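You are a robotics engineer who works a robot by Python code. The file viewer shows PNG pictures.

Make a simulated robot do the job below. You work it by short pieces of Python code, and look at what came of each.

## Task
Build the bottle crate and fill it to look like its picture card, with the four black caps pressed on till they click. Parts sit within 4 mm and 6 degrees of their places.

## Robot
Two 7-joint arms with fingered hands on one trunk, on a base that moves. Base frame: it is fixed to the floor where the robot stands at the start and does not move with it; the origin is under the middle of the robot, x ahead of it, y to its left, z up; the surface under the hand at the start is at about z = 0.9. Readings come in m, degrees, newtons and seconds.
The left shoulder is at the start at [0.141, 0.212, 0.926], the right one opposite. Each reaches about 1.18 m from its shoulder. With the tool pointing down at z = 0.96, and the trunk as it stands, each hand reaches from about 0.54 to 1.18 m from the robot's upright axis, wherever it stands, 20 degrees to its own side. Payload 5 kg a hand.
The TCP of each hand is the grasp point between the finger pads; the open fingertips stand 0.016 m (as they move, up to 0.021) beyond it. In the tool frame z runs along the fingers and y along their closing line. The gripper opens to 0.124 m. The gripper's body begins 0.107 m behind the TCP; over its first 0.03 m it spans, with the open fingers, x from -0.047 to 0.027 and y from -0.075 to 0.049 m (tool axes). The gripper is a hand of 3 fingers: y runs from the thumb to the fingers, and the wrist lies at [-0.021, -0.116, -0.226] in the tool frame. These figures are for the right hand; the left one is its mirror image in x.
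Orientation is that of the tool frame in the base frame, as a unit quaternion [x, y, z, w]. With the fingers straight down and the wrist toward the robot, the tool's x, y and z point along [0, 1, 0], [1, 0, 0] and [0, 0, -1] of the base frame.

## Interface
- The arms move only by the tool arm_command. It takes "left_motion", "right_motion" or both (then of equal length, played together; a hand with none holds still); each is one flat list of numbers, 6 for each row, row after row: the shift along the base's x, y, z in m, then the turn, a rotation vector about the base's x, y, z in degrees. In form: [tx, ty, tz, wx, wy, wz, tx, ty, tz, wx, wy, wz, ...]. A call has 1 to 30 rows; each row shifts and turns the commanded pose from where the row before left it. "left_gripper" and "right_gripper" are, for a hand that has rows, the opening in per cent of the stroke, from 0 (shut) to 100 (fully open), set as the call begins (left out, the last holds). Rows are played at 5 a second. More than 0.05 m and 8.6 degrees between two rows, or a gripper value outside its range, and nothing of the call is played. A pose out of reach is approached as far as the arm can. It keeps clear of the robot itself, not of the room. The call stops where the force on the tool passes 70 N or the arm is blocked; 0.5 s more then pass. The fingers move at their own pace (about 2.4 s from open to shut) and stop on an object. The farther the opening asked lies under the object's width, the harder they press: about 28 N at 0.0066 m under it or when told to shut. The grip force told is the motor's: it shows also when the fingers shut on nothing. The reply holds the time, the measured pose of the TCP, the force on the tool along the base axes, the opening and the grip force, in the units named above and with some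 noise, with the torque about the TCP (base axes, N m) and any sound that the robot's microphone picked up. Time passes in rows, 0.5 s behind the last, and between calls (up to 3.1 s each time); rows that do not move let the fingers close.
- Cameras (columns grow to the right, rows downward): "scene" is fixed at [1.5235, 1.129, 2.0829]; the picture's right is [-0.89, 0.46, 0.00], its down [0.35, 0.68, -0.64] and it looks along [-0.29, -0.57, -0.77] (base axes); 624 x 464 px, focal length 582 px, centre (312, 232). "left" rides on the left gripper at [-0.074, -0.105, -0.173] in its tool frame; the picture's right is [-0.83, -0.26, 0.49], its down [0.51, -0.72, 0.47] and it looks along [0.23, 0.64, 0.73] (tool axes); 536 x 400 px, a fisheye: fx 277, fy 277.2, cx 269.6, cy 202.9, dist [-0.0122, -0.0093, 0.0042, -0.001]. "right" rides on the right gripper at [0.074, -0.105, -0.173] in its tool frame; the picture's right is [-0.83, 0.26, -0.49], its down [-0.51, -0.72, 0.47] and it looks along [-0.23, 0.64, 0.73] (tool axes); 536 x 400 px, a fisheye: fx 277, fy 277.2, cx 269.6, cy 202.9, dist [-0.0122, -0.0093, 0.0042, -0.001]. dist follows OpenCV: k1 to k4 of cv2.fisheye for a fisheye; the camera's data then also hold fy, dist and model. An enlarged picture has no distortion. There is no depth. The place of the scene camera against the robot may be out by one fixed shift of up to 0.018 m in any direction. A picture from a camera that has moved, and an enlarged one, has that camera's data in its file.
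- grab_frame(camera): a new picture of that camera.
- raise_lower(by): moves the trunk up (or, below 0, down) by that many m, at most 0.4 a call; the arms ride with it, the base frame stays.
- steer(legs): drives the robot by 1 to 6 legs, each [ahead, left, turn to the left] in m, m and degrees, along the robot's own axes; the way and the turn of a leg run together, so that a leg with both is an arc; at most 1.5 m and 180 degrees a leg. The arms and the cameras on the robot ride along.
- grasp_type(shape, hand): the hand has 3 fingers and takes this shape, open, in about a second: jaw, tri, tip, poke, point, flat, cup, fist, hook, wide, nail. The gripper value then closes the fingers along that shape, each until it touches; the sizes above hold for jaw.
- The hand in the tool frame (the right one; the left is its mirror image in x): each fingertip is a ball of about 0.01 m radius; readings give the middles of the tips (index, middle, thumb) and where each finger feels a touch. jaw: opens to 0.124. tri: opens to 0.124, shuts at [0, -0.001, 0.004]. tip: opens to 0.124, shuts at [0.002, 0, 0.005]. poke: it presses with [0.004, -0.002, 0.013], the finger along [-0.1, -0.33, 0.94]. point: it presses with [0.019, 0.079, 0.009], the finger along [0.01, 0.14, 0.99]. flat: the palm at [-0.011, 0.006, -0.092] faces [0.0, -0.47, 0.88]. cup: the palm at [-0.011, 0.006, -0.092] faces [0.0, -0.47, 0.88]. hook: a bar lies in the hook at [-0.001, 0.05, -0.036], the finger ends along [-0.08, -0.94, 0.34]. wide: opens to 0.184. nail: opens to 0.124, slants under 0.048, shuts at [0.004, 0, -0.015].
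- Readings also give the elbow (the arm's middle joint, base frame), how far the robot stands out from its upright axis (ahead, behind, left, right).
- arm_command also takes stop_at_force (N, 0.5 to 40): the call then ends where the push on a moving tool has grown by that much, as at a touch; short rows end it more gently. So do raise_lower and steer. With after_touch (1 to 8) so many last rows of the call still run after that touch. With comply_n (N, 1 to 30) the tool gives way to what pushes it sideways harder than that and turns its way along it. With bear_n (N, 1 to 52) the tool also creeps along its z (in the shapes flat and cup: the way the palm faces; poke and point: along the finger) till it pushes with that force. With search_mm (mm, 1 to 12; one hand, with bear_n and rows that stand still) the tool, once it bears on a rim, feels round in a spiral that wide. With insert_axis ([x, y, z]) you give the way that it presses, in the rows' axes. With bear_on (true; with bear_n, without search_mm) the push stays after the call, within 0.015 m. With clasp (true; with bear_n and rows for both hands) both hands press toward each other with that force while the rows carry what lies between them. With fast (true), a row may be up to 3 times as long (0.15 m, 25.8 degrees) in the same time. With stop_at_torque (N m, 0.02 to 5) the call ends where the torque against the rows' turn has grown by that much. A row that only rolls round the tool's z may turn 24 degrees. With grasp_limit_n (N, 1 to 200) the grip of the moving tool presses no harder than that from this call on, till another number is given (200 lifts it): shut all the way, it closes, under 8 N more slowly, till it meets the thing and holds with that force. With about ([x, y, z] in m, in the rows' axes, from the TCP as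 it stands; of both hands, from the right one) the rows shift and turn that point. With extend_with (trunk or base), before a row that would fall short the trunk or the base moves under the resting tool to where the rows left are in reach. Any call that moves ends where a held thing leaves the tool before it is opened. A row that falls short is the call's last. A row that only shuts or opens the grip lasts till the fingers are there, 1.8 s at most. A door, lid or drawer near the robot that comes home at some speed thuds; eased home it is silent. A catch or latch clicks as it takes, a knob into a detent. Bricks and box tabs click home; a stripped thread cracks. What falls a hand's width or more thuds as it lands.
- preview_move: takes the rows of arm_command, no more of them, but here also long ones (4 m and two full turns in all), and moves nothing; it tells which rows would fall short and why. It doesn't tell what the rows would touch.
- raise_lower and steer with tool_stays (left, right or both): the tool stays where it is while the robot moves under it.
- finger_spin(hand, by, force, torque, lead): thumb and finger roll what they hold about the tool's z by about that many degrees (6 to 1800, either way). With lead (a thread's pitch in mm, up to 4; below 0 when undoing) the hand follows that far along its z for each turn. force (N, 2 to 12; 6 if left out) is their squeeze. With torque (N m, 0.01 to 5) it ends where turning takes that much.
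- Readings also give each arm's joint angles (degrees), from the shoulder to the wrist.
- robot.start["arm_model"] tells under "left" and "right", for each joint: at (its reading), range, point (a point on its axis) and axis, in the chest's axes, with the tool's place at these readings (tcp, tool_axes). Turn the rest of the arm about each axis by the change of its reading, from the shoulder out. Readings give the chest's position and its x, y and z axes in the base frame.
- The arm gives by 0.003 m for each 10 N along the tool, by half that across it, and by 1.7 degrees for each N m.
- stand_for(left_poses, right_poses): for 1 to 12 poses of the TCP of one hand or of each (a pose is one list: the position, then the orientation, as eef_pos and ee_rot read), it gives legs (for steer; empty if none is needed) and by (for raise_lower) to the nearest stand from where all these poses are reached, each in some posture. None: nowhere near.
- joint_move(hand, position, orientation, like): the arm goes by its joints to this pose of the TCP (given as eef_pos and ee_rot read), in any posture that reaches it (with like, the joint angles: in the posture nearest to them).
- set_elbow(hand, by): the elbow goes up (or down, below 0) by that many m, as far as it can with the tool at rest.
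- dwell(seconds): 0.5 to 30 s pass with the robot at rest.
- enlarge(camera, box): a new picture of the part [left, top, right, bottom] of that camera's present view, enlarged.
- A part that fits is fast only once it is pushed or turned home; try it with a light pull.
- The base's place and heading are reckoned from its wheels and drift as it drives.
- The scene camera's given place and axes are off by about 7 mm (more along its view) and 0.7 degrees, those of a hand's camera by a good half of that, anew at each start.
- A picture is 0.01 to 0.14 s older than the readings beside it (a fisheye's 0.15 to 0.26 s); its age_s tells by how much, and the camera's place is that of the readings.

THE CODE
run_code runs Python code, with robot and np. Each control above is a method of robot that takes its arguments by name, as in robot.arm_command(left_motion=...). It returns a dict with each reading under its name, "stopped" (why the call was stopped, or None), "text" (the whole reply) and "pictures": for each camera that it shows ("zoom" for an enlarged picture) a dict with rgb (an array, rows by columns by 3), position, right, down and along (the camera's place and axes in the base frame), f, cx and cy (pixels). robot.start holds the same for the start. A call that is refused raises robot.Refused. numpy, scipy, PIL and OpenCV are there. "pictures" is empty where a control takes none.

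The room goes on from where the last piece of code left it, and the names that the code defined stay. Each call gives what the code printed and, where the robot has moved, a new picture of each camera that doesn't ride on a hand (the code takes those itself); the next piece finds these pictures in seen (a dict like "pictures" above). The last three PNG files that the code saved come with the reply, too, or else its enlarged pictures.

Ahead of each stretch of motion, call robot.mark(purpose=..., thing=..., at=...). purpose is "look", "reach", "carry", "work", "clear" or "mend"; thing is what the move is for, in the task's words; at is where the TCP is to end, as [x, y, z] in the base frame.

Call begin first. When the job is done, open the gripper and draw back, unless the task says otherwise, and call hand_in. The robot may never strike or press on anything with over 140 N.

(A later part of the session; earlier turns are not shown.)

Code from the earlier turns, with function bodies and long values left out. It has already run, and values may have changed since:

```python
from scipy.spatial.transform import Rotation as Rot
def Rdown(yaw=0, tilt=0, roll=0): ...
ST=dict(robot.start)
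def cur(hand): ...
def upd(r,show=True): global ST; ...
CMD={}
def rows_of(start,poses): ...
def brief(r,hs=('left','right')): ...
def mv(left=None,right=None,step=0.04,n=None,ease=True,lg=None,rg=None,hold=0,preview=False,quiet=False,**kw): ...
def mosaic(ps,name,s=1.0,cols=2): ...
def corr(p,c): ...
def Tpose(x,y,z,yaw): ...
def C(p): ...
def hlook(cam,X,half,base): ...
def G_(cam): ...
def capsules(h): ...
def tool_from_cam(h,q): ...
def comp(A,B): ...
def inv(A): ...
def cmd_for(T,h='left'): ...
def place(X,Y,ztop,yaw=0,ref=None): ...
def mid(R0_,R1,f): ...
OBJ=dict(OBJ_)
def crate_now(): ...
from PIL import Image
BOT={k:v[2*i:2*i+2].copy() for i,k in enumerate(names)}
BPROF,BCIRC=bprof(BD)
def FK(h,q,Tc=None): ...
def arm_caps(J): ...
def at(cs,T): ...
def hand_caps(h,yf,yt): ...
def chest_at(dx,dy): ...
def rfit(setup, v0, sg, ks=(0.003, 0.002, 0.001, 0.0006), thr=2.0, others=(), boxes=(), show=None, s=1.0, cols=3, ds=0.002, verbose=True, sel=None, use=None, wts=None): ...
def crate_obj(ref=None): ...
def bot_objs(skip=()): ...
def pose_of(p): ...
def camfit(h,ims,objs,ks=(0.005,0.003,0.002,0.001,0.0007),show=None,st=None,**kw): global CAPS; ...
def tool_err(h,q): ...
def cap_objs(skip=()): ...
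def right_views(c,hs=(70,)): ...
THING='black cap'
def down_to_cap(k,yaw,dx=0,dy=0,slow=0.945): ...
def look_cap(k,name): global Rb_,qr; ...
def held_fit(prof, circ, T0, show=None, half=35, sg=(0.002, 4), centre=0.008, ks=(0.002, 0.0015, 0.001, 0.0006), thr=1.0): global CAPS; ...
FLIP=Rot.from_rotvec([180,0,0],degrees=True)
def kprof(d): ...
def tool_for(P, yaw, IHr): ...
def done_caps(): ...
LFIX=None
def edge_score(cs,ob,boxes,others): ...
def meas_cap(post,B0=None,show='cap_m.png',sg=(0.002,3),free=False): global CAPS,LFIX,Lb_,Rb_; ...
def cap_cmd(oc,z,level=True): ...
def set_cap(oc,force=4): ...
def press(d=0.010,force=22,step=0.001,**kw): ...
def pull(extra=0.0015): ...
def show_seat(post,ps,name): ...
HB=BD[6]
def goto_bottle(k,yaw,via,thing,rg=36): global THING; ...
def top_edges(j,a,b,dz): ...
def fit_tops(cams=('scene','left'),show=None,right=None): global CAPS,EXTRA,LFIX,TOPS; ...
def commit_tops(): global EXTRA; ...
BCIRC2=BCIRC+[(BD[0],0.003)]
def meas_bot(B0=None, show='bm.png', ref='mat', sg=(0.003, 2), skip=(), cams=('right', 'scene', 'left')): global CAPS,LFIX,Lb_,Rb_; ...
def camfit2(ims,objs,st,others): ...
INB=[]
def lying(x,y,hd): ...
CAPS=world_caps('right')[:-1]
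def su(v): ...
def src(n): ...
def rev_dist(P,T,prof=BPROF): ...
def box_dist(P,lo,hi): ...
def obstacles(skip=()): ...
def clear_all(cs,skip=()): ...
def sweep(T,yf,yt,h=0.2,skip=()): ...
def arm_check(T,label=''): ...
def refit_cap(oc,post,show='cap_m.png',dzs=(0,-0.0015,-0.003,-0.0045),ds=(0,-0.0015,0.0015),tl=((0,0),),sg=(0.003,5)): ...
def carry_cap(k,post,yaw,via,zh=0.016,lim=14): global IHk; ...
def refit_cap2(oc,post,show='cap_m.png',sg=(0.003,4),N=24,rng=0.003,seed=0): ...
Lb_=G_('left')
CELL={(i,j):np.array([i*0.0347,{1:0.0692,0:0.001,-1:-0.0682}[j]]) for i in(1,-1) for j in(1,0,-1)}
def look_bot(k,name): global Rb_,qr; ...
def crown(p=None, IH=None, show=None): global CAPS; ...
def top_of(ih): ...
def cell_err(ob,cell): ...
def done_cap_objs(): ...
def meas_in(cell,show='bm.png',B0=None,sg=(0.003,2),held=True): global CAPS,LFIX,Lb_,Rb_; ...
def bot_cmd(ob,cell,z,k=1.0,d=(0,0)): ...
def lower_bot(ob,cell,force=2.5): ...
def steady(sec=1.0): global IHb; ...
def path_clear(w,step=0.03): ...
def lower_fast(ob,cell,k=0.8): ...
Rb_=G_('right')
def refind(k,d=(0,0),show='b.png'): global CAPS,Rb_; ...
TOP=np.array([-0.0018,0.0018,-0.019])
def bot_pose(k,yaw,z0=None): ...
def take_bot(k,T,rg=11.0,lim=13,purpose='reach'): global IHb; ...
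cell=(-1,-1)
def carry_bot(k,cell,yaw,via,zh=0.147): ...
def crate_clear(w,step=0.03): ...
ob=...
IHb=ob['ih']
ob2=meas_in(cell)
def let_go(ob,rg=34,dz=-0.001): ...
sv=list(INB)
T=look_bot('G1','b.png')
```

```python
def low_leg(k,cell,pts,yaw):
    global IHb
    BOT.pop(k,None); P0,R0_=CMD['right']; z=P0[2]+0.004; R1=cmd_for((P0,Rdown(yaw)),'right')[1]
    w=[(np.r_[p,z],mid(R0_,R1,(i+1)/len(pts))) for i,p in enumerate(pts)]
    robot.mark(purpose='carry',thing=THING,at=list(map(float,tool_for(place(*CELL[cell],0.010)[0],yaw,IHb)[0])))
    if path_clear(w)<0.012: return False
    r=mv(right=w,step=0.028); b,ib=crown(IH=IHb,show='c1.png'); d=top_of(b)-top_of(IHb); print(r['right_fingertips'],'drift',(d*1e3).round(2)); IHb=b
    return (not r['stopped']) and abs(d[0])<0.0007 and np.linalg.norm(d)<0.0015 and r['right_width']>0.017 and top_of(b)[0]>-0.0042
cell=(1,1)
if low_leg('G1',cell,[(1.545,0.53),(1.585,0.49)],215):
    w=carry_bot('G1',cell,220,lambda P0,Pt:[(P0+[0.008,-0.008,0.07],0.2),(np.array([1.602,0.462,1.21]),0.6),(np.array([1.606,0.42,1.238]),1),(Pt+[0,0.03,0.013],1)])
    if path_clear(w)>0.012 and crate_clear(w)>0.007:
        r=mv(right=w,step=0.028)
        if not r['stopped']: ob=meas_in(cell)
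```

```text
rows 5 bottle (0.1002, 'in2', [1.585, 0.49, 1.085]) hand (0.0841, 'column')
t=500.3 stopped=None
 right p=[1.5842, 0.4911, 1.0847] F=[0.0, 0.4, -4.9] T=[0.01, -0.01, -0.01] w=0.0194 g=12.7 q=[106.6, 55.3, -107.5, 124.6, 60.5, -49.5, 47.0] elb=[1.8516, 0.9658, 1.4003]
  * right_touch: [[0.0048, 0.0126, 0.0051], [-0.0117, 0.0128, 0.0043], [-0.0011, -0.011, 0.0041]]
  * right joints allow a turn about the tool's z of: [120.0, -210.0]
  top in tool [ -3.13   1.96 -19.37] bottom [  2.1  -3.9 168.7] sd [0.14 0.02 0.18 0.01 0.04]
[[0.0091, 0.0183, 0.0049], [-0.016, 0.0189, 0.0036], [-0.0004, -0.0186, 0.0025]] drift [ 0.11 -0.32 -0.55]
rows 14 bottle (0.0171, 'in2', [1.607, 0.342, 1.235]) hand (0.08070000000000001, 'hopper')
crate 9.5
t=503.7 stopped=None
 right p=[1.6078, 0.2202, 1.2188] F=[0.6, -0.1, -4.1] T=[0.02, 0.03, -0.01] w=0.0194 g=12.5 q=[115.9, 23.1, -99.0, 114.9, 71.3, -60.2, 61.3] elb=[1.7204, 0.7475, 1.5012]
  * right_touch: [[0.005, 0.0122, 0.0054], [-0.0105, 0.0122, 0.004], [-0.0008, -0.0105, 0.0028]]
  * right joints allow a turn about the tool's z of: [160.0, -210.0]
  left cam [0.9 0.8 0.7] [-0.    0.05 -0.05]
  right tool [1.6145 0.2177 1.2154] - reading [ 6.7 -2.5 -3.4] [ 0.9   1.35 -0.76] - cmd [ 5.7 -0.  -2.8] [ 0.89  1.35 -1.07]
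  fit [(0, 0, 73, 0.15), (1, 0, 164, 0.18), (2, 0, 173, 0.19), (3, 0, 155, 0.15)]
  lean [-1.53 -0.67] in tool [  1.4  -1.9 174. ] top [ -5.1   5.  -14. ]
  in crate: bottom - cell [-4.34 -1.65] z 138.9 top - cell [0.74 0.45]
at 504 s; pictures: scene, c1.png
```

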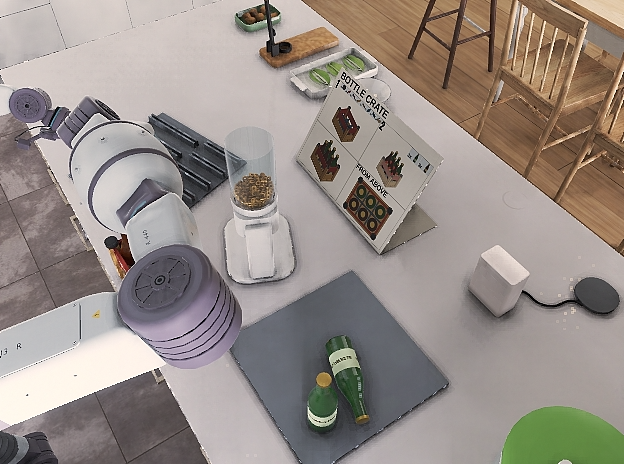

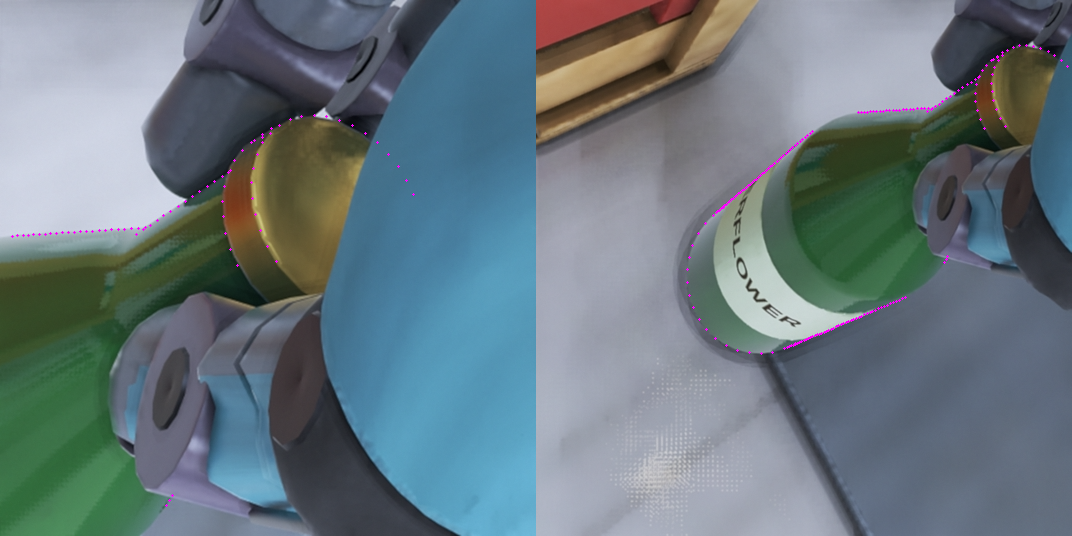

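View /workdir/runs/start0/bm.png

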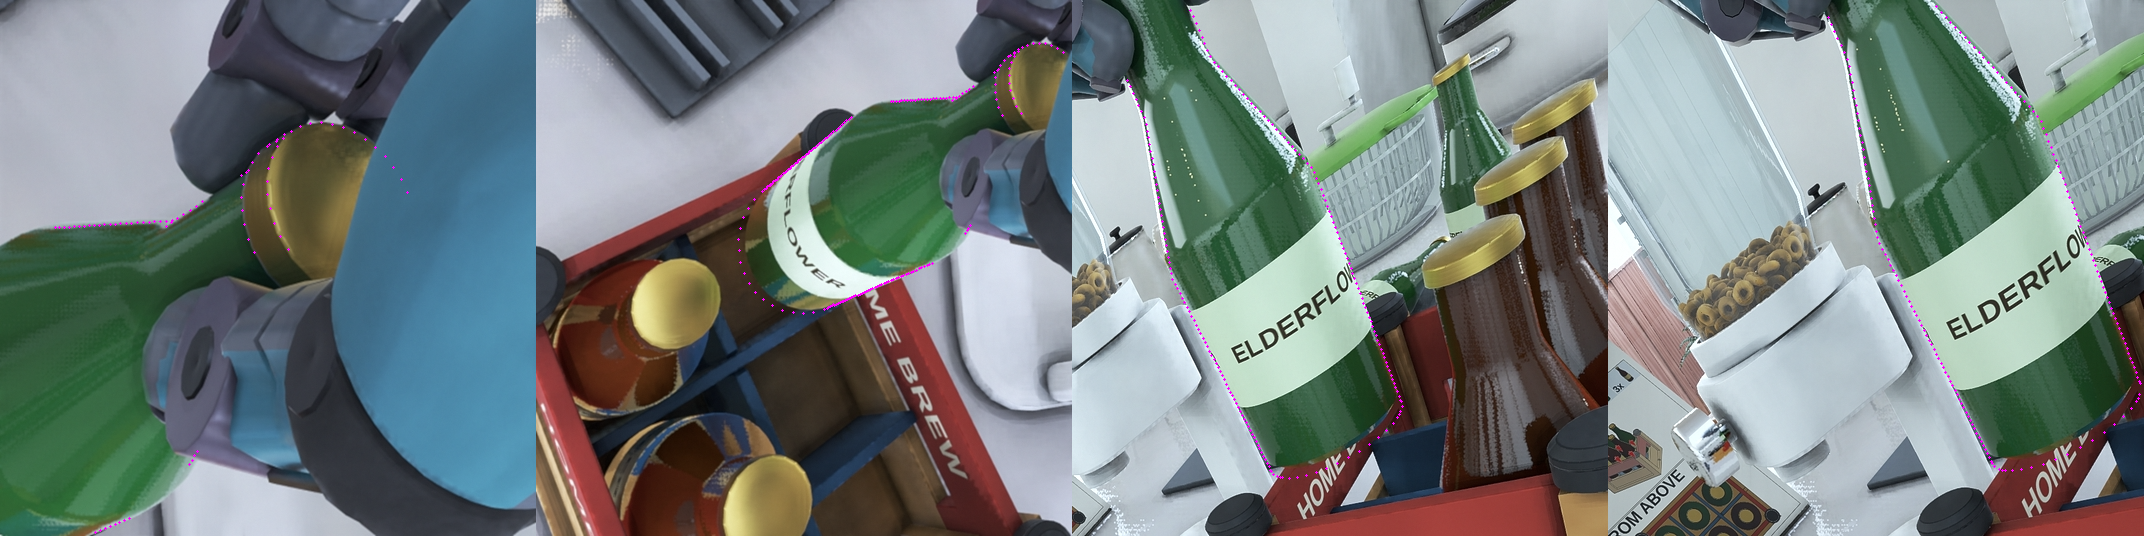

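View /workdir/runs/start0/bm_r.png

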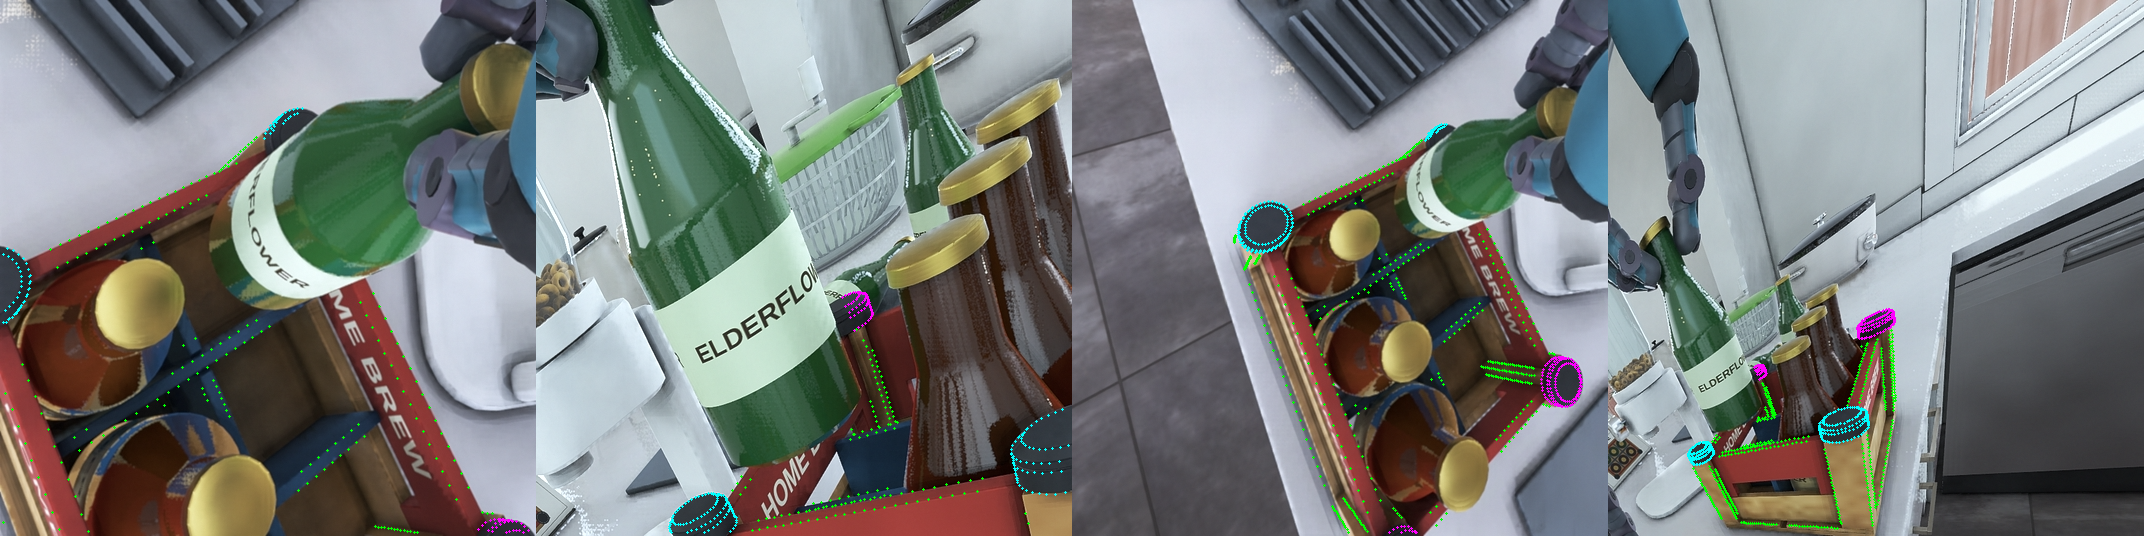

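```python
def meas_in(cell,show='bm.png',B0=None,sg=(0.002,2),held=True):
    global CAPS,LFIX,Rb_,Lb_
    Rb_=G_('right'); Lb_=G_('left'); Tr=tool_from_cam('right',C(Rb_))
    # start from the mean of reading and command, with the bias seen over the crate so far
    Pm=(np.array(ST['right_eef_pos'])+CMD['right'][0])/2+[0.0018,0.0005,-0.001]; dR=Rot.from_rotvec([0.22,-0.22,-0.65],degrees=True); Tt=(Pm,dR*Tr[1])
    q=pose_of(C(Rb_)); q0={k:(Pm+dR.apply(v-Tr[0]) if k=='position' else dR.apply(v)) for k,v in q.items()}
    if B0 is None: B0=comp(Tt,IHb)
    pt=lambda h:B0[0]+B0[1].apply([0,0,h]); tc=OBJ['crate1'][:3]+[0,0,0.07]
    ims=[hlook('right',pt(0.165),50,Rb_),hlook('right',pt(0.04),75,Rb_),hlook('left',pt(0.05),70,Lb_),hlook('left',pt(0.15),70,Lb_)]
    ex=[hlook('right',tc,110,Rb_),hlook('left',tc,95,Lb_)]
    tp=np.array(ST['right_fingertips']); J,_=FK('right',ST['right_joint angles']); hcs=hand_caps('right',tp[:2,1].mean(),tp[2,1])
    CAPS=at(hcs,Tt)[:-3]+arm_caps(J)[:3]+capsules('left')[:-1]; fat=[(r_+0.004,z) for r_,z in BPROF]
    objs=[crate_obj()]+done_cap_objs()+[(T_,BPROF,BCIRC) for T_,_ in INB]; oth=[(B0,fat)]; wt=[1]*5+[0.3]*len(INB)
    st={'right':q0,'left':LFIX}; al=ims[1:3]+ex
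    def cams(v,L): b={'right':corr(st['right'],v[0:6]),'left':corr(st['left'],v[6:12])}; return [{**p,**b[p['cam']]} for p in L]
    v=rfit(lambda v:(cams(v,al),objs),np.zeros(12),[0.001]*3+[0.0007]*3+[0.002]*3+[0.002]*3,ks=(0.0025,0.0015,0.001,0.0006),others=oth,verbose=False,show='bm_r.png',cols=4,wts=wt)
    cs=cams(v,ims); print('  left cam',(v[6:9]*1e3).round(1),np.degrees(v[9:12]).round(2)); LFIX=pose_of(cs[2]); Tt=tool_err('right',cs[0])
    CAPS=at(hcs,Tt)[:-3]+arm_caps(J)[:3]+capsules('left')[:-1]
    if held: B0=comp(Tt,IHb)
    top=B0[0]+B0[1].apply([0,0,HB-0.015]); Tc=Tpose(*OBJ['crate1'])
    def pose(u): R=Rot.from_rotvec([u[3],u[4],0],degrees=True)*B0[1]; return top+u[:3]-R.apply([0,0,HB-0.015]),R
    u=rfit(lambda u:(cs,[(pose(u),BPROF,BCIRC2)]),np.zeros(5),[sg[0]]*3+[sg[1]]*2,ks=(0.005,0.003,0.002,0.001,0.0007),boxes=[(Tc[0],Tc[1],crate_now()[1])],others=done_caps()+INB,show=show,s=1.0,cols=4)
    B=pose(u); ih=comp(inv(Tt),B); a=B[1].apply([0,0,1])
    print('  lean',np.degrees(a[:2]).round(2),'in tool',(ih[0]*1e3).round(1),'top',(top_of(ih)*1e3).round(1))
    ob={'B':B,'ih':ih,'Tt':Tt,'cs':cs}; cell_err(ob,cell); return ob
b,_=crown(IH=IHb); IHb=b
ob=meas_in(cell)
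mosaic([np.array(Image.open('bm_r.png')),np.array(Image.open('bm.png'))],'both.png',1,1)
```

```text
top in tool [ -5.44   5.46 -13.01] bottom [  1.6  -1.7 174.9] sd [0.16 0.04 0.21 0.02 0.05]
  left cam [-0.4 -0.2  0.2] [-0.06  0.09 -0.05]
  right tool [1.6094 0.2206 1.2179] - reading [ 1.6  0.4 -0.9] [ 0.12 -0.39 -0.55] - cmd [ 0.6  2.8 -0.3] [ 0.12 -0.39 -0.86]
  fit [(0, 0, 84, 0.13), (1, 0, 159, 0.17), (2, 0, 174, 0.2), (3, 0, 160, 0.2)]
  lean [-2.85  0.26] in tool [  1.3  -1.6 173. ] top [ -4.7   3.9 -15.1]
  in crate: bottom - cell [-4.34 -2.02] z 142.5 top - cell [ 5.   -3.04]
at 504 s; pictures: none, as the robot has not moved
```

View /workdir/runs/start0/both.png

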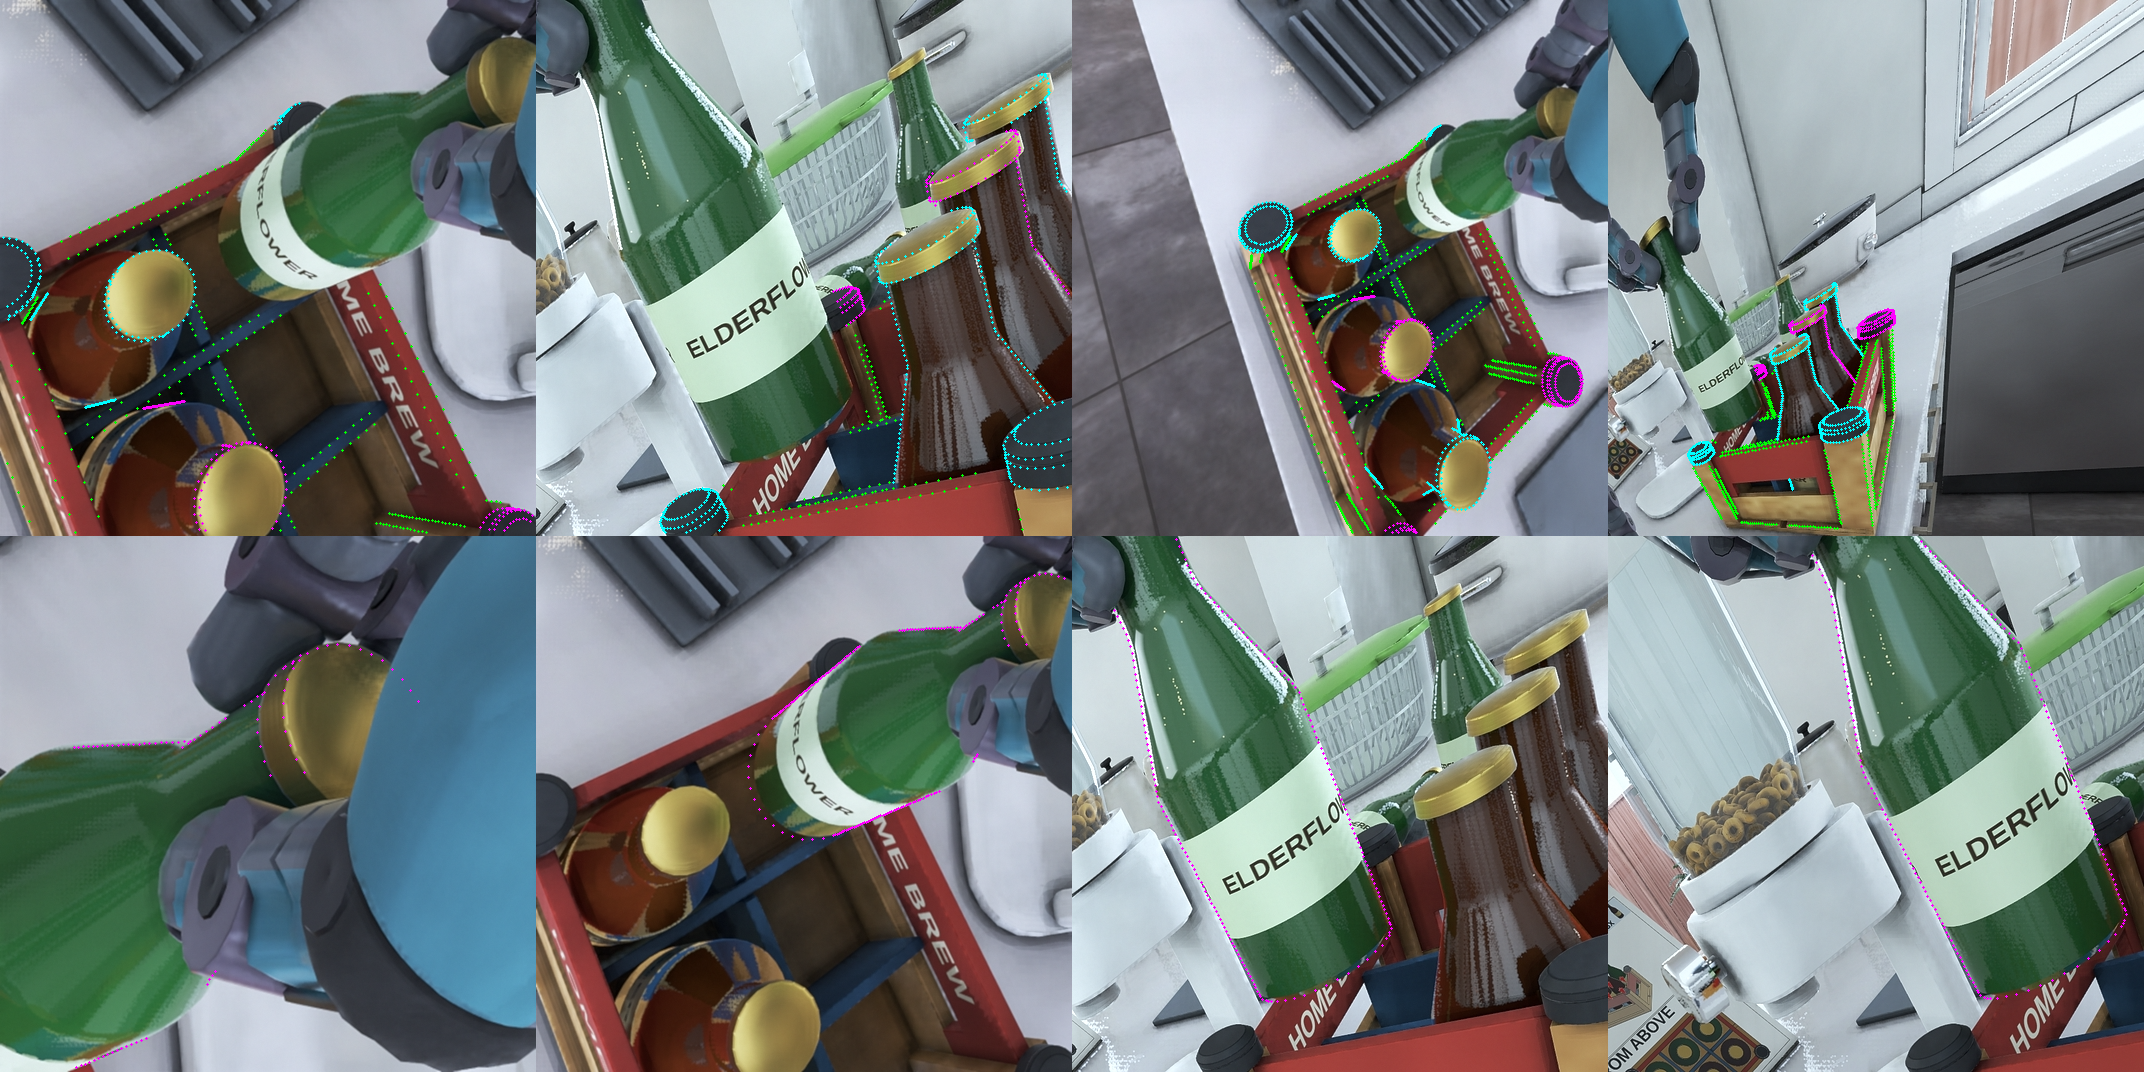

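```python
def lower_bot(ob,cell,force=2.5,k=0.85):
    ob['cmd']=CMD['right']; z0=ob['B'][0][2]-OBJ['crate1'][2]; din=-CELL[cell]*[0.03,0.012]
    zs=[z for z in(0.139,0.130,0.118) if z<z0-0.002]; ps=[bot_cmd(ob,cell,z,k,d=din) for z in zs]
    ps+=[bot_cmd(ob,cell,z,k) for z in(0.10,0.088,0.078,0.06,0.04,0.025,0.014,0.009,0.005,0.001)]
    robot.mark(purpose='carry',thing=THING,at=list(map(float,bot_cmd(ob,cell,0.009,k)[0])))
    r=upd(robot.arm_command(right_motion=rows_of(CMD['right'],ps),stop_at_force=force),False)
    CMD['right']=(np.r_[ps[-1][0][:2],cur('right')[0][2]],ps[-1][1]) if r['stopped'] else ps[-1]
    brief(r,('right',)); z=CMD['right'][0][2]-ps[-1][0][2]+0.001; print('bottom in crate (mm)',round(z*1e3,1)); return r,z
IHb=ob['ih']; r,z=lower_bot(ob,cell)
ob2=meas_in(cell); print('open hand',clear_all(at(hand_caps('right',0.029,-0.030),ob2['Tt'])))
```

```text
t=510.0 stopped=stopped in row 13 (right hand): the force on the tool changed by as much as was asked; the commanded pose now lies on the row's line, as far along as the tool got
 right p=[1.6103, 0.2153, 1.0844] F=[0.6, -1.1, -3.2] T=[0.0, -0.04, 0.0] w=0.0177 g=12.8 q=[106.4, 21.4, -105.9, 116.5, 52.0, -58.0, 70.2] elb=[1.6971, 0.7356, 1.4193]
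  * right_touch: [[0.0051, 0.0121, 0.0049], [-0.0113, 0.012, 0.0038], [-0.0009, -0.0112, 0.0044]]
  * right joints allow a turn about the tool's z of: [110.0, -220.0]
  * stopped in row 13 (right hand): the force on the tool changed by as much as was asked; the commanded pose now lies on the row's line, as far along as the tool got
bottom in crate (mm) 8.7
  left cam [ 1.   0.7 -0.3] [ 0.1  -0.04 -0.  ]
  right tool [1.6129 0.2162 1.0829] - reading [ 2.6  0.9 -1.5] [ 0.07 -0.45 -0.52] - cmd [ 1.1  1.2 -1.5] [ 0.03 -0.3  -0.83]
  fit [(0, 0, 80, 0.17), (1, 0, 131, 0.17), (2, 0, 88, 0.27), (3, 0, 105, 0.27)]
  lean [0.5  0.04] in tool [  0.3  -0.5 171.6] top [ -3.9   2.9 -16.6]
  in crate: bottom - cell [1.29 1.67] z 8.9 top - cell [-0.34  1.58]
open hand [(np.float64(11.0), 'in0', 7), (np.float64(29.2), 'in1', 7)]
at 510 s; pictures: scene
```

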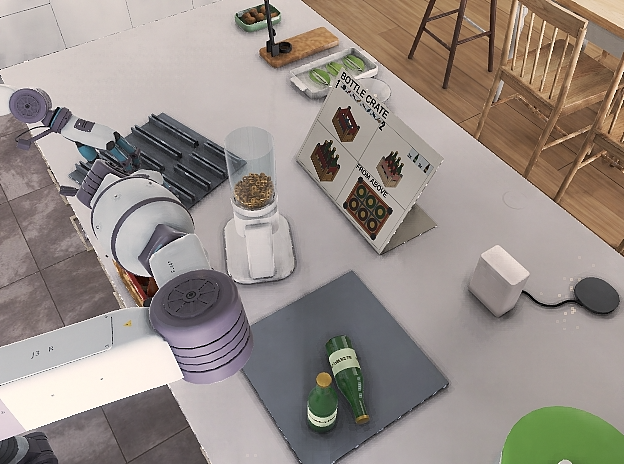

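```python
r=let_go(ob2,rg=32)
if r['right_grip_force']<2:
    r=goto_bottle('G3',220,lambda P0,Pt:[(P0+[0,0,0.048],0),(np.array([1.605,0.27,1.155]),0.3),(np.array([1.57,0.52,1.165]),0.7),(np.array([1.52,0.72,1.155]),1)],'green bottle',rg=33)
    T=look_bot('G3','b.png')
```

```text
t=511.8 stopped=None
 right p=[1.6124, 0.2146, 1.0834] F=[0.2, 0.7, 0.6] T=[0.02, 0.01, -0.02] w=0.0408 g=0.0 q=[106.2, 21.3, -105.9, 116.5, 51.7, -58.1, 70.4] elb=[1.6985, 0.7356, 1.4169]
  * left_mean force: [-0.1, -0.07, 0.2]
  * right_mean force: [-0.15, -0.02, -0.1]
  * right joints allow a turn about the tool's z of: [110.0, -220.0]
t=516.8 stopped=None
 right p=[1.5128, 0.7607, 1.0751] F=[-1.6, -0.1, -0.2] T=[0.0, 0.03, 0.01] w=0.041 g=0.0 q=[110.0, 73.0, -111.4, 104.0, 98.3, -41.9, -13.3] elb=[1.9773, 1.0443, 1.3898]
  * right joints allow a turn about the tool's z of: [170.0, -170.0]
  right tool [1.5143 0.7622 1.0752] - reading [1.5 1.5 0.1] [ 0.   -0.09  0.56] - cmd [-0.7  2.2 -0.1] [0.04 0.27 0.4 ]
  top in tool [  0.6   0.4 -19.1] tips [[0.0088, 0.0299, 0.0053], [-0.016, 0.031, 0.0052], [-0.0001, -0.0317, 0.0038]] [[0.0051, 0.0121, 0.0049], [-0.0113, 0.012, 0.0038], [-0.0009, -0.0112, 0.0044]]
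at 517 s; pictures: scene, b.png
```

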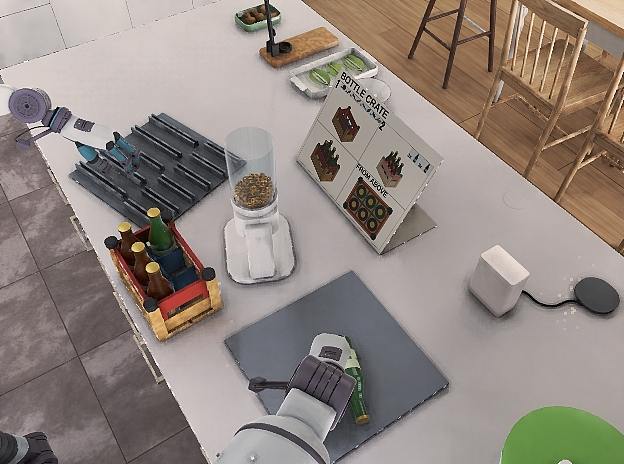

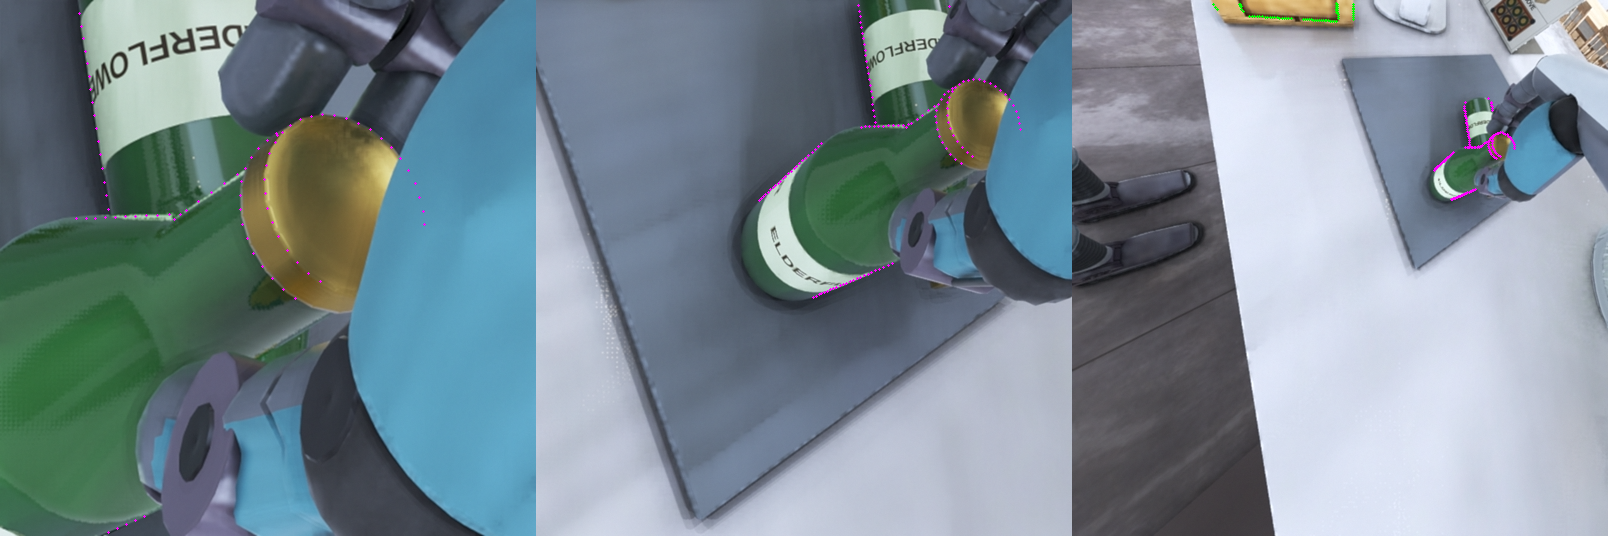

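```python
good=take_bot('G3',T)
```

```text
top in tool [  1.22  -0.85 -20.92] bottom [  0.8   0.5 167.3] sd [0.14 0.04 0.19 0.01 0.04]
t=518.3 stopped=None
 right p=[1.5171, 0.7604, 1.0762] F=[-1.2, 0.4, 0.8] T=[-0.02, -0.03, -0.03] w=0.019 g=9.3 q=[110.1, 73.4, -111.3, 104.7, 97.8, -41.9, -12.8] elb=[1.9827, 1.0443, 1.3876]
  * left_mean force: [0.07, -0.08, -0.03]
  * right_mean force: [-0.22, -0.16, 0.27]
  * right_touch: [[0.0056, 0.0132, 0.005], [-0.0113, 0.012, 0.0043], [-0.0007, -0.0111, 0.0034]]
  * right joints allow a turn about the tool's z of: [170.0, -170.0]
  top in tool [ -1.27   1.35 -20.22] bottom [ -1.8   2.6 168. ] sd [0.15 0.04 0.2  0.02 0.04]
[[0.0091, 0.0192, 0.0048], [-0.0159, 0.0189, 0.0052], [-0.0003, -0.0187, 0.0029]]
t=519.6 stopped=None
 right p=[1.5166, 0.7599, 1.084] F=[-0.3, -0.5, -5.1] T=[-0.02, 0.01, -0.03] w=0.0182 g=13.4 q=[110.4, 73.6, -110.8, 104.9, 98.0, -42.9, -12.7] elb=[1.9852, 1.0464, 1.3891]
  * left_mean force: [-0.25, 0.02, -0.02]
  * right_mean force: [-0.15, 0.11, -4.96]
  * right_touch: [[0.006, 0.0128, 0.0053], [-0.0097, 0.0122, 0.0052], [-0.0004, -0.0107, 0.0037]]
  * right joints allow a turn about the tool's z of: [170.0, -170.0]
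  top in tool [ -1.1    1.53 -19.32] bottom [  0.9  -1.3 168.9] sd [0.15 0.04 0.19 0.02 0.04]
[[0.0091, 0.0192, 0.0048], [-0.0141, 0.0176, 0.0051], [-0.0003, -0.0187, 0.0029]]
HELD
at 520 s; pictures: scene, c1.png
```

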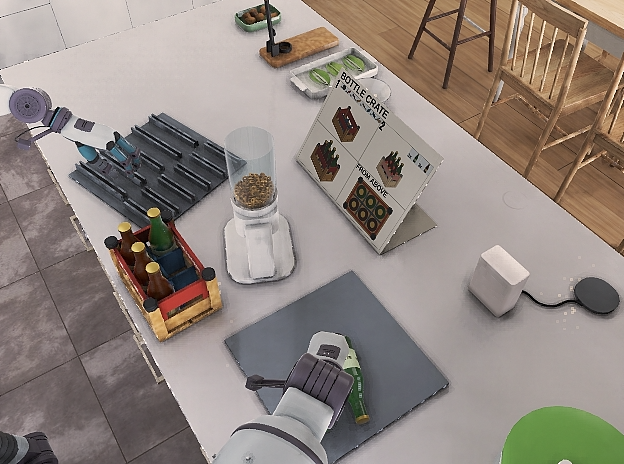

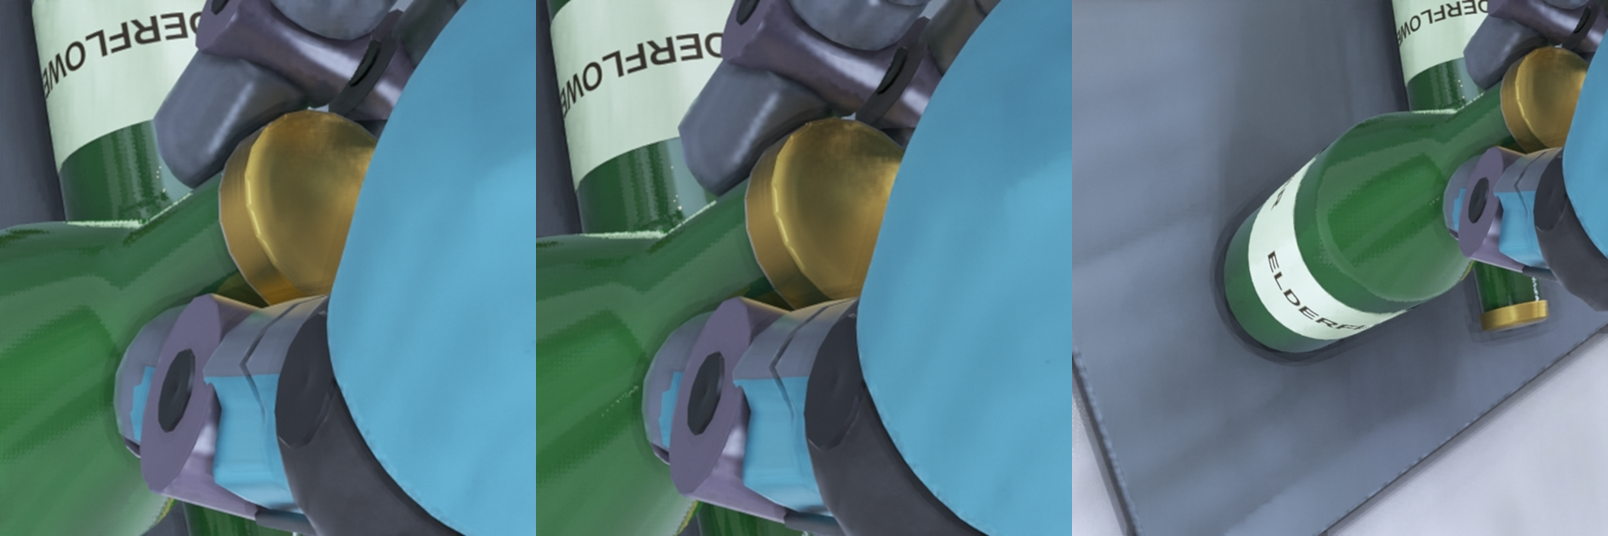

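```python
cell=(1,0)
if low_leg('G3',cell,[(1.545,0.66),(1.585,0.50)],220):
    w=carry_bot('G3',cell,220,lambda P0,Pt:[(P0+[0.008,-0.012,0.07],0.2),(np.array([1.602,0.462,1.21]),0.6),(np.array([1.605,0.42,1.238]),1),(Pt+[-0.001,0.03,0.013],1)],zh=0.149)
    if path_clear(w)>0.012 and crate_clear(w)>0.007:
        r=mv(right=w,step=0.028)
        if not r['stopped']:
            ob=meas_in(cell); mosaic([np.array(Image.open('bm_r.png')),np.array(Image.open('bm.png'))],'both.png',1,1)
```

```text
rows 10 bottle (0.10809999999999999, 'in2', [1.585, 0.5, 1.088]) hand (0.0897, 'column')
t=522.7 stopped=None
 right p=[1.5838, 0.4996, 1.0881] F=[0.1, -1.6, -5.1] T=[0.0, -0.05, 0.01] w=0.0184 g=13.0 q=[109.6, 56.5, -110.0, 124.1, 65.4, -45.9, 38.6] elb=[1.8569, 0.976, 1.4118]
  * right_touch: [[0.0064, 0.0131, 0.0049], [-0.0101, 0.0119, 0.005], [-0.0011, -0.0107, 0.0031]]
  * right joints allow a turn about the tool's z of: [130.0, -200.0]
  top in tool [ -1.25   2.25 -18.21] bottom [ -0.7  -2.  170. ] sd [0.15 0.04 0.2  0.02 0.04]
[[0.0091, 0.0192, 0.0048], [-0.0147, 0.0172, 0.0053], [-0.0003, -0.0187, 0.0029]] drift [-0.16  0.72  1.11]
rows 12 bottle (0.02, 'in1', [1.607, 0.285, 1.221]) hand (0.0792, 'hopper')
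crate 11.5
t=525.8 stopped=None
 right p=[1.6092, 0.2848, 1.2186] F=[-1.0, 0.3, -4.9] T=[0.01, 0.04, -0.02] w=0.0183 g=12.9 q=[119.0, 31.1, -101.7, 119.9, 72.7, -57.6, 58.1] elb=[1.7472, 0.8063, 1.506]
  * right_touch: [[0.0059, 0.0131, 0.0051], [-0.0093, 0.0119, 0.0046], [-0.0002, -0.0112, 0.0038]]
  * right joints allow a turn about the tool's z of: [160.0, -210.0]
  left cam [-1.5 -0.6  0.1] [-0.07  0.04  0.08]
  right tool [1.6097 0.2861 1.2191] - reading [0.5 1.3 0.5] [ 0.06 -0.29 -0.52] - cmd [ 2.2  1.2 -2.3] [ 0.26 -0.13 -0.68]
  fit [(0, 0, 77, 0.09), (1, 0, 176, 0.22), (2, 0, 130, 0.27), (3, 0, 110, 0.23)]
  lean [-1.49 -0.32] in tool [  0.4  -0.2 172.6] top [ -2.2   3.4 -15.6]
  in crate: bottom - cell [-3.43  0.47] z 144.0 top - cell [1.49 1.42]
at 526 s; pictures: scene, c1.png
```

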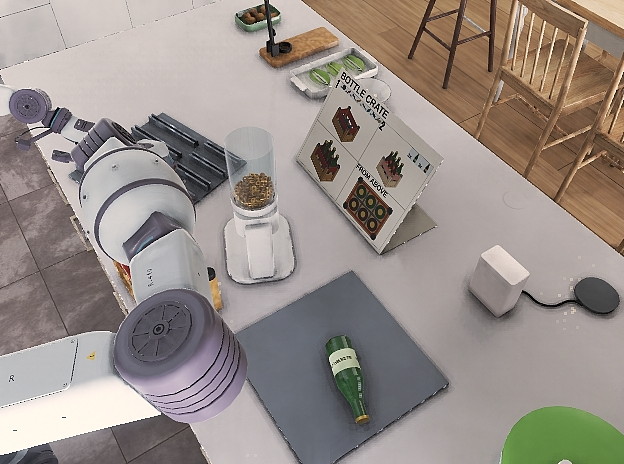

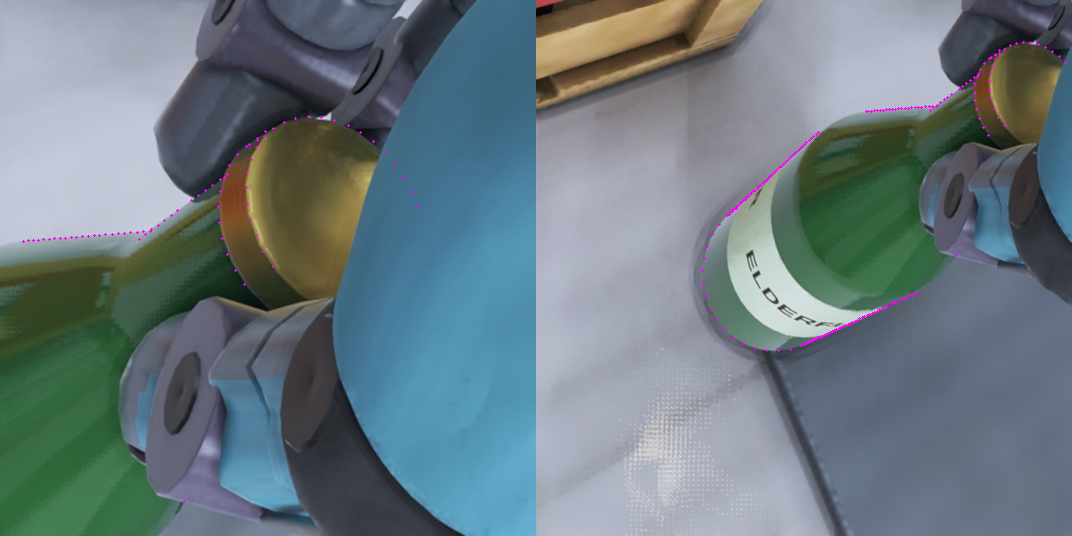

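View /workdir/runs/start0/both.png

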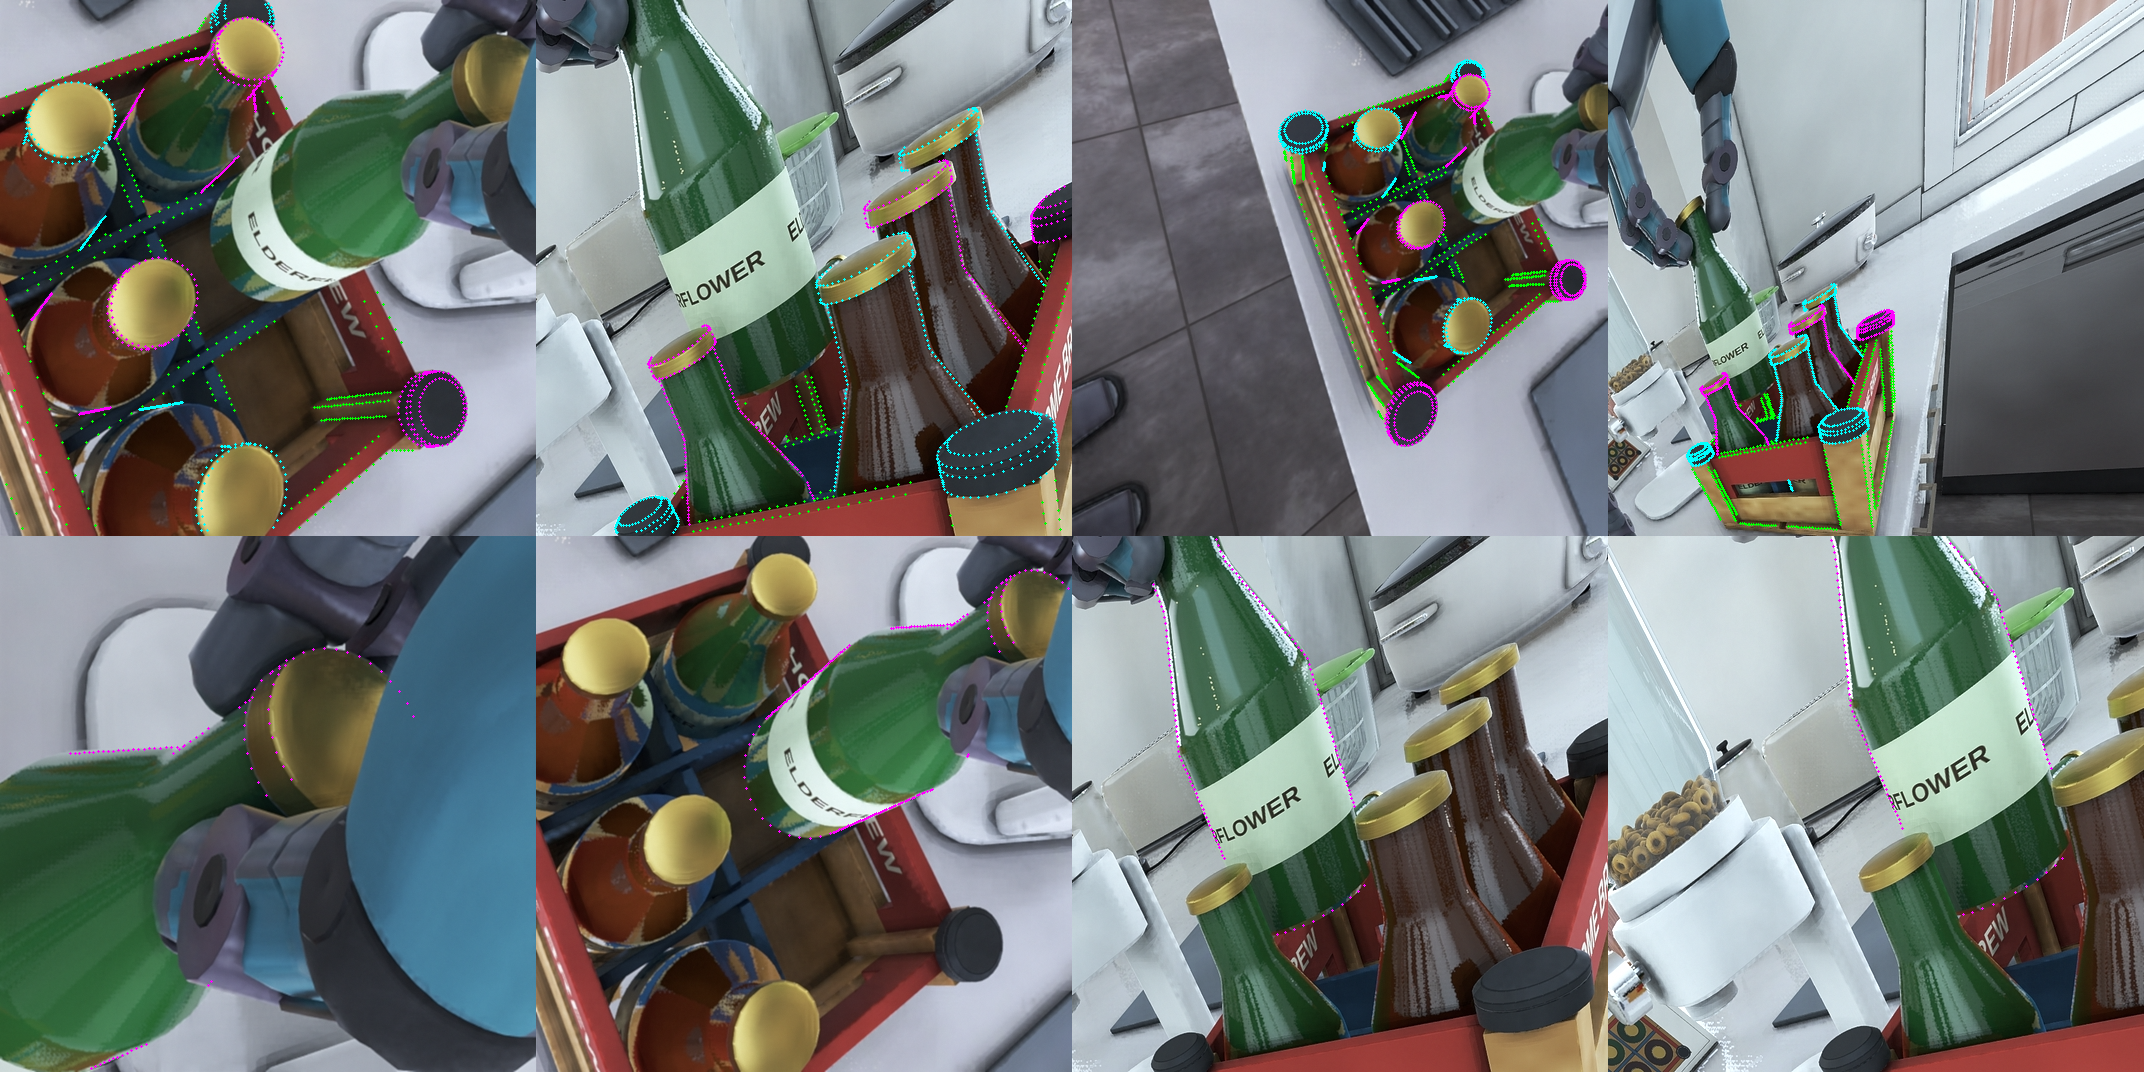

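```python
CELL[(1,0)]=np.array([0.0342,0.0005]); CELL[(1,-1)]=np.array([0.0342,-0.0685])
IHb=ob['ih']; r,z=lower_bot(ob,cell,k=0.75)
ob2=meas_in(cell); print('open hand',clear_all(at(hand_caps('right',0.029,-0.030),ob2['Tt'])))
```

```text
t=532.1 stopped=stopped in row 13 (right hand): the force on the tool changed by as much as was asked; the commanded pose now lies on the row's line, as far along as the tool got
 right p=[1.6079, 0.2869, 1.0834] F=[-0.1, -0.6, -3.8] T=[-0.01, -0.04, 0.01] w=0.0192 g=13.2 q=[107.7, 30.3, -107.7, 120.7, 53.6, -54.1, 65.9] elb=[1.7232, 0.8041, 1.4239]
  * right_touch: [[0.0055, 0.0111, 0.0047], [-0.0111, 0.011, 0.0053], [0.0, -0.0116, 0.0036]]
  * right joints allow a turn about the tool's z of: [120.0, -220.0]
  * stopped in row 13 (right hand): the force on the tool changed by as much as was asked; the commanded pose now lies on the row's line, as far along as the tool got
bottom in crate (mm) 5.9
  left cam [ 0.6 -0.1 -0.1] [-0.01  0.04 -0.02]
  right tool [1.6106 0.2866 1.0832] - reading [ 2.7 -0.3 -0.2] [ 0.07 -0.13 -0.57] - cmd [ 2.6  0.  -0.2] [-0.07 -0.18 -0.62]
  fit [(0, 0, 89, 0.14), (1, 0, 130, 0.16), (2, 0, 84, 0.23), (3, 0, 85, 0.22)]
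  lean [0.43 1.  ] in tool [  0.3   2.3 171.5] top [ -2.5   2.2 -16.7]
  in crate: bottom - cell [1.46 3.55] z 9.2 top - cell [-0.01  0.28]
open hand [(np.float64(11.9), 'in1', 7), (np.float64(16.1), 'in3', 1)]
at 532 s; pictures: scene
```

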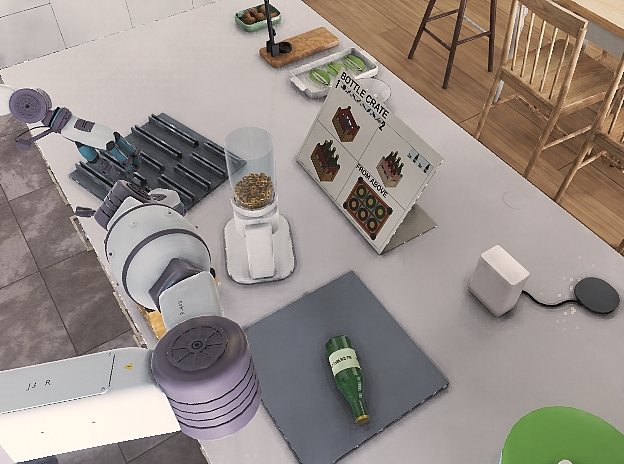

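```python
q=pose_of(ob2['cs'][0]); B=ob2['B']
ims=[{**hlook('right',B[0]+[0,0,0.085],45,Rb_),**q},{**hlook('left',B[0]+[0,0,0.13],45,Lb_),**LFIX},{**hlook('left',B[0]+[0,0,0.06],40,Lb_),**LFIX}]
Tc=Tpose(*OBJ['crate1']); top=B[0]+B[1].apply([0,0,HB-0.015])
def pose(u): R=Rot.from_rotvec([u[3],u[4],0],degrees=True); return top+u[:3]-R.apply([0,0,HB-0.015]),R
u=rfit(lambda u:(ims+ob2['cs'][:1],[(pose(u),BPROF,BCIRC2)]),np.zeros(5),[0.001]*3+[1.5]*2,ks=(0.002,0.001,0.0006),boxes=[(Tc[0],Tc[1],crate_now()[1])],others=done_caps()+INB,show='c1.png',s=1.2,cols=3,sel=(0,1,2))
print(u, rfit.sd); cell_err({'B':pose(u)},cell);
```

```text
fit [(0, 0, 114, 0.09), (1, 0, 84, 0.21), (2, 0, 27, 0.22), (3, 0, 89, 0.13)]
[ 0.0004 -0.      0.0005 -1.0714  0.3835] [0.     0.     0.     0.0144 0.038 ]
  in crate: bottom - cell [0.93 3.77] z 9.7 top - cell [-0.4   0.27]
at 532 s; pictures: c1.png
```

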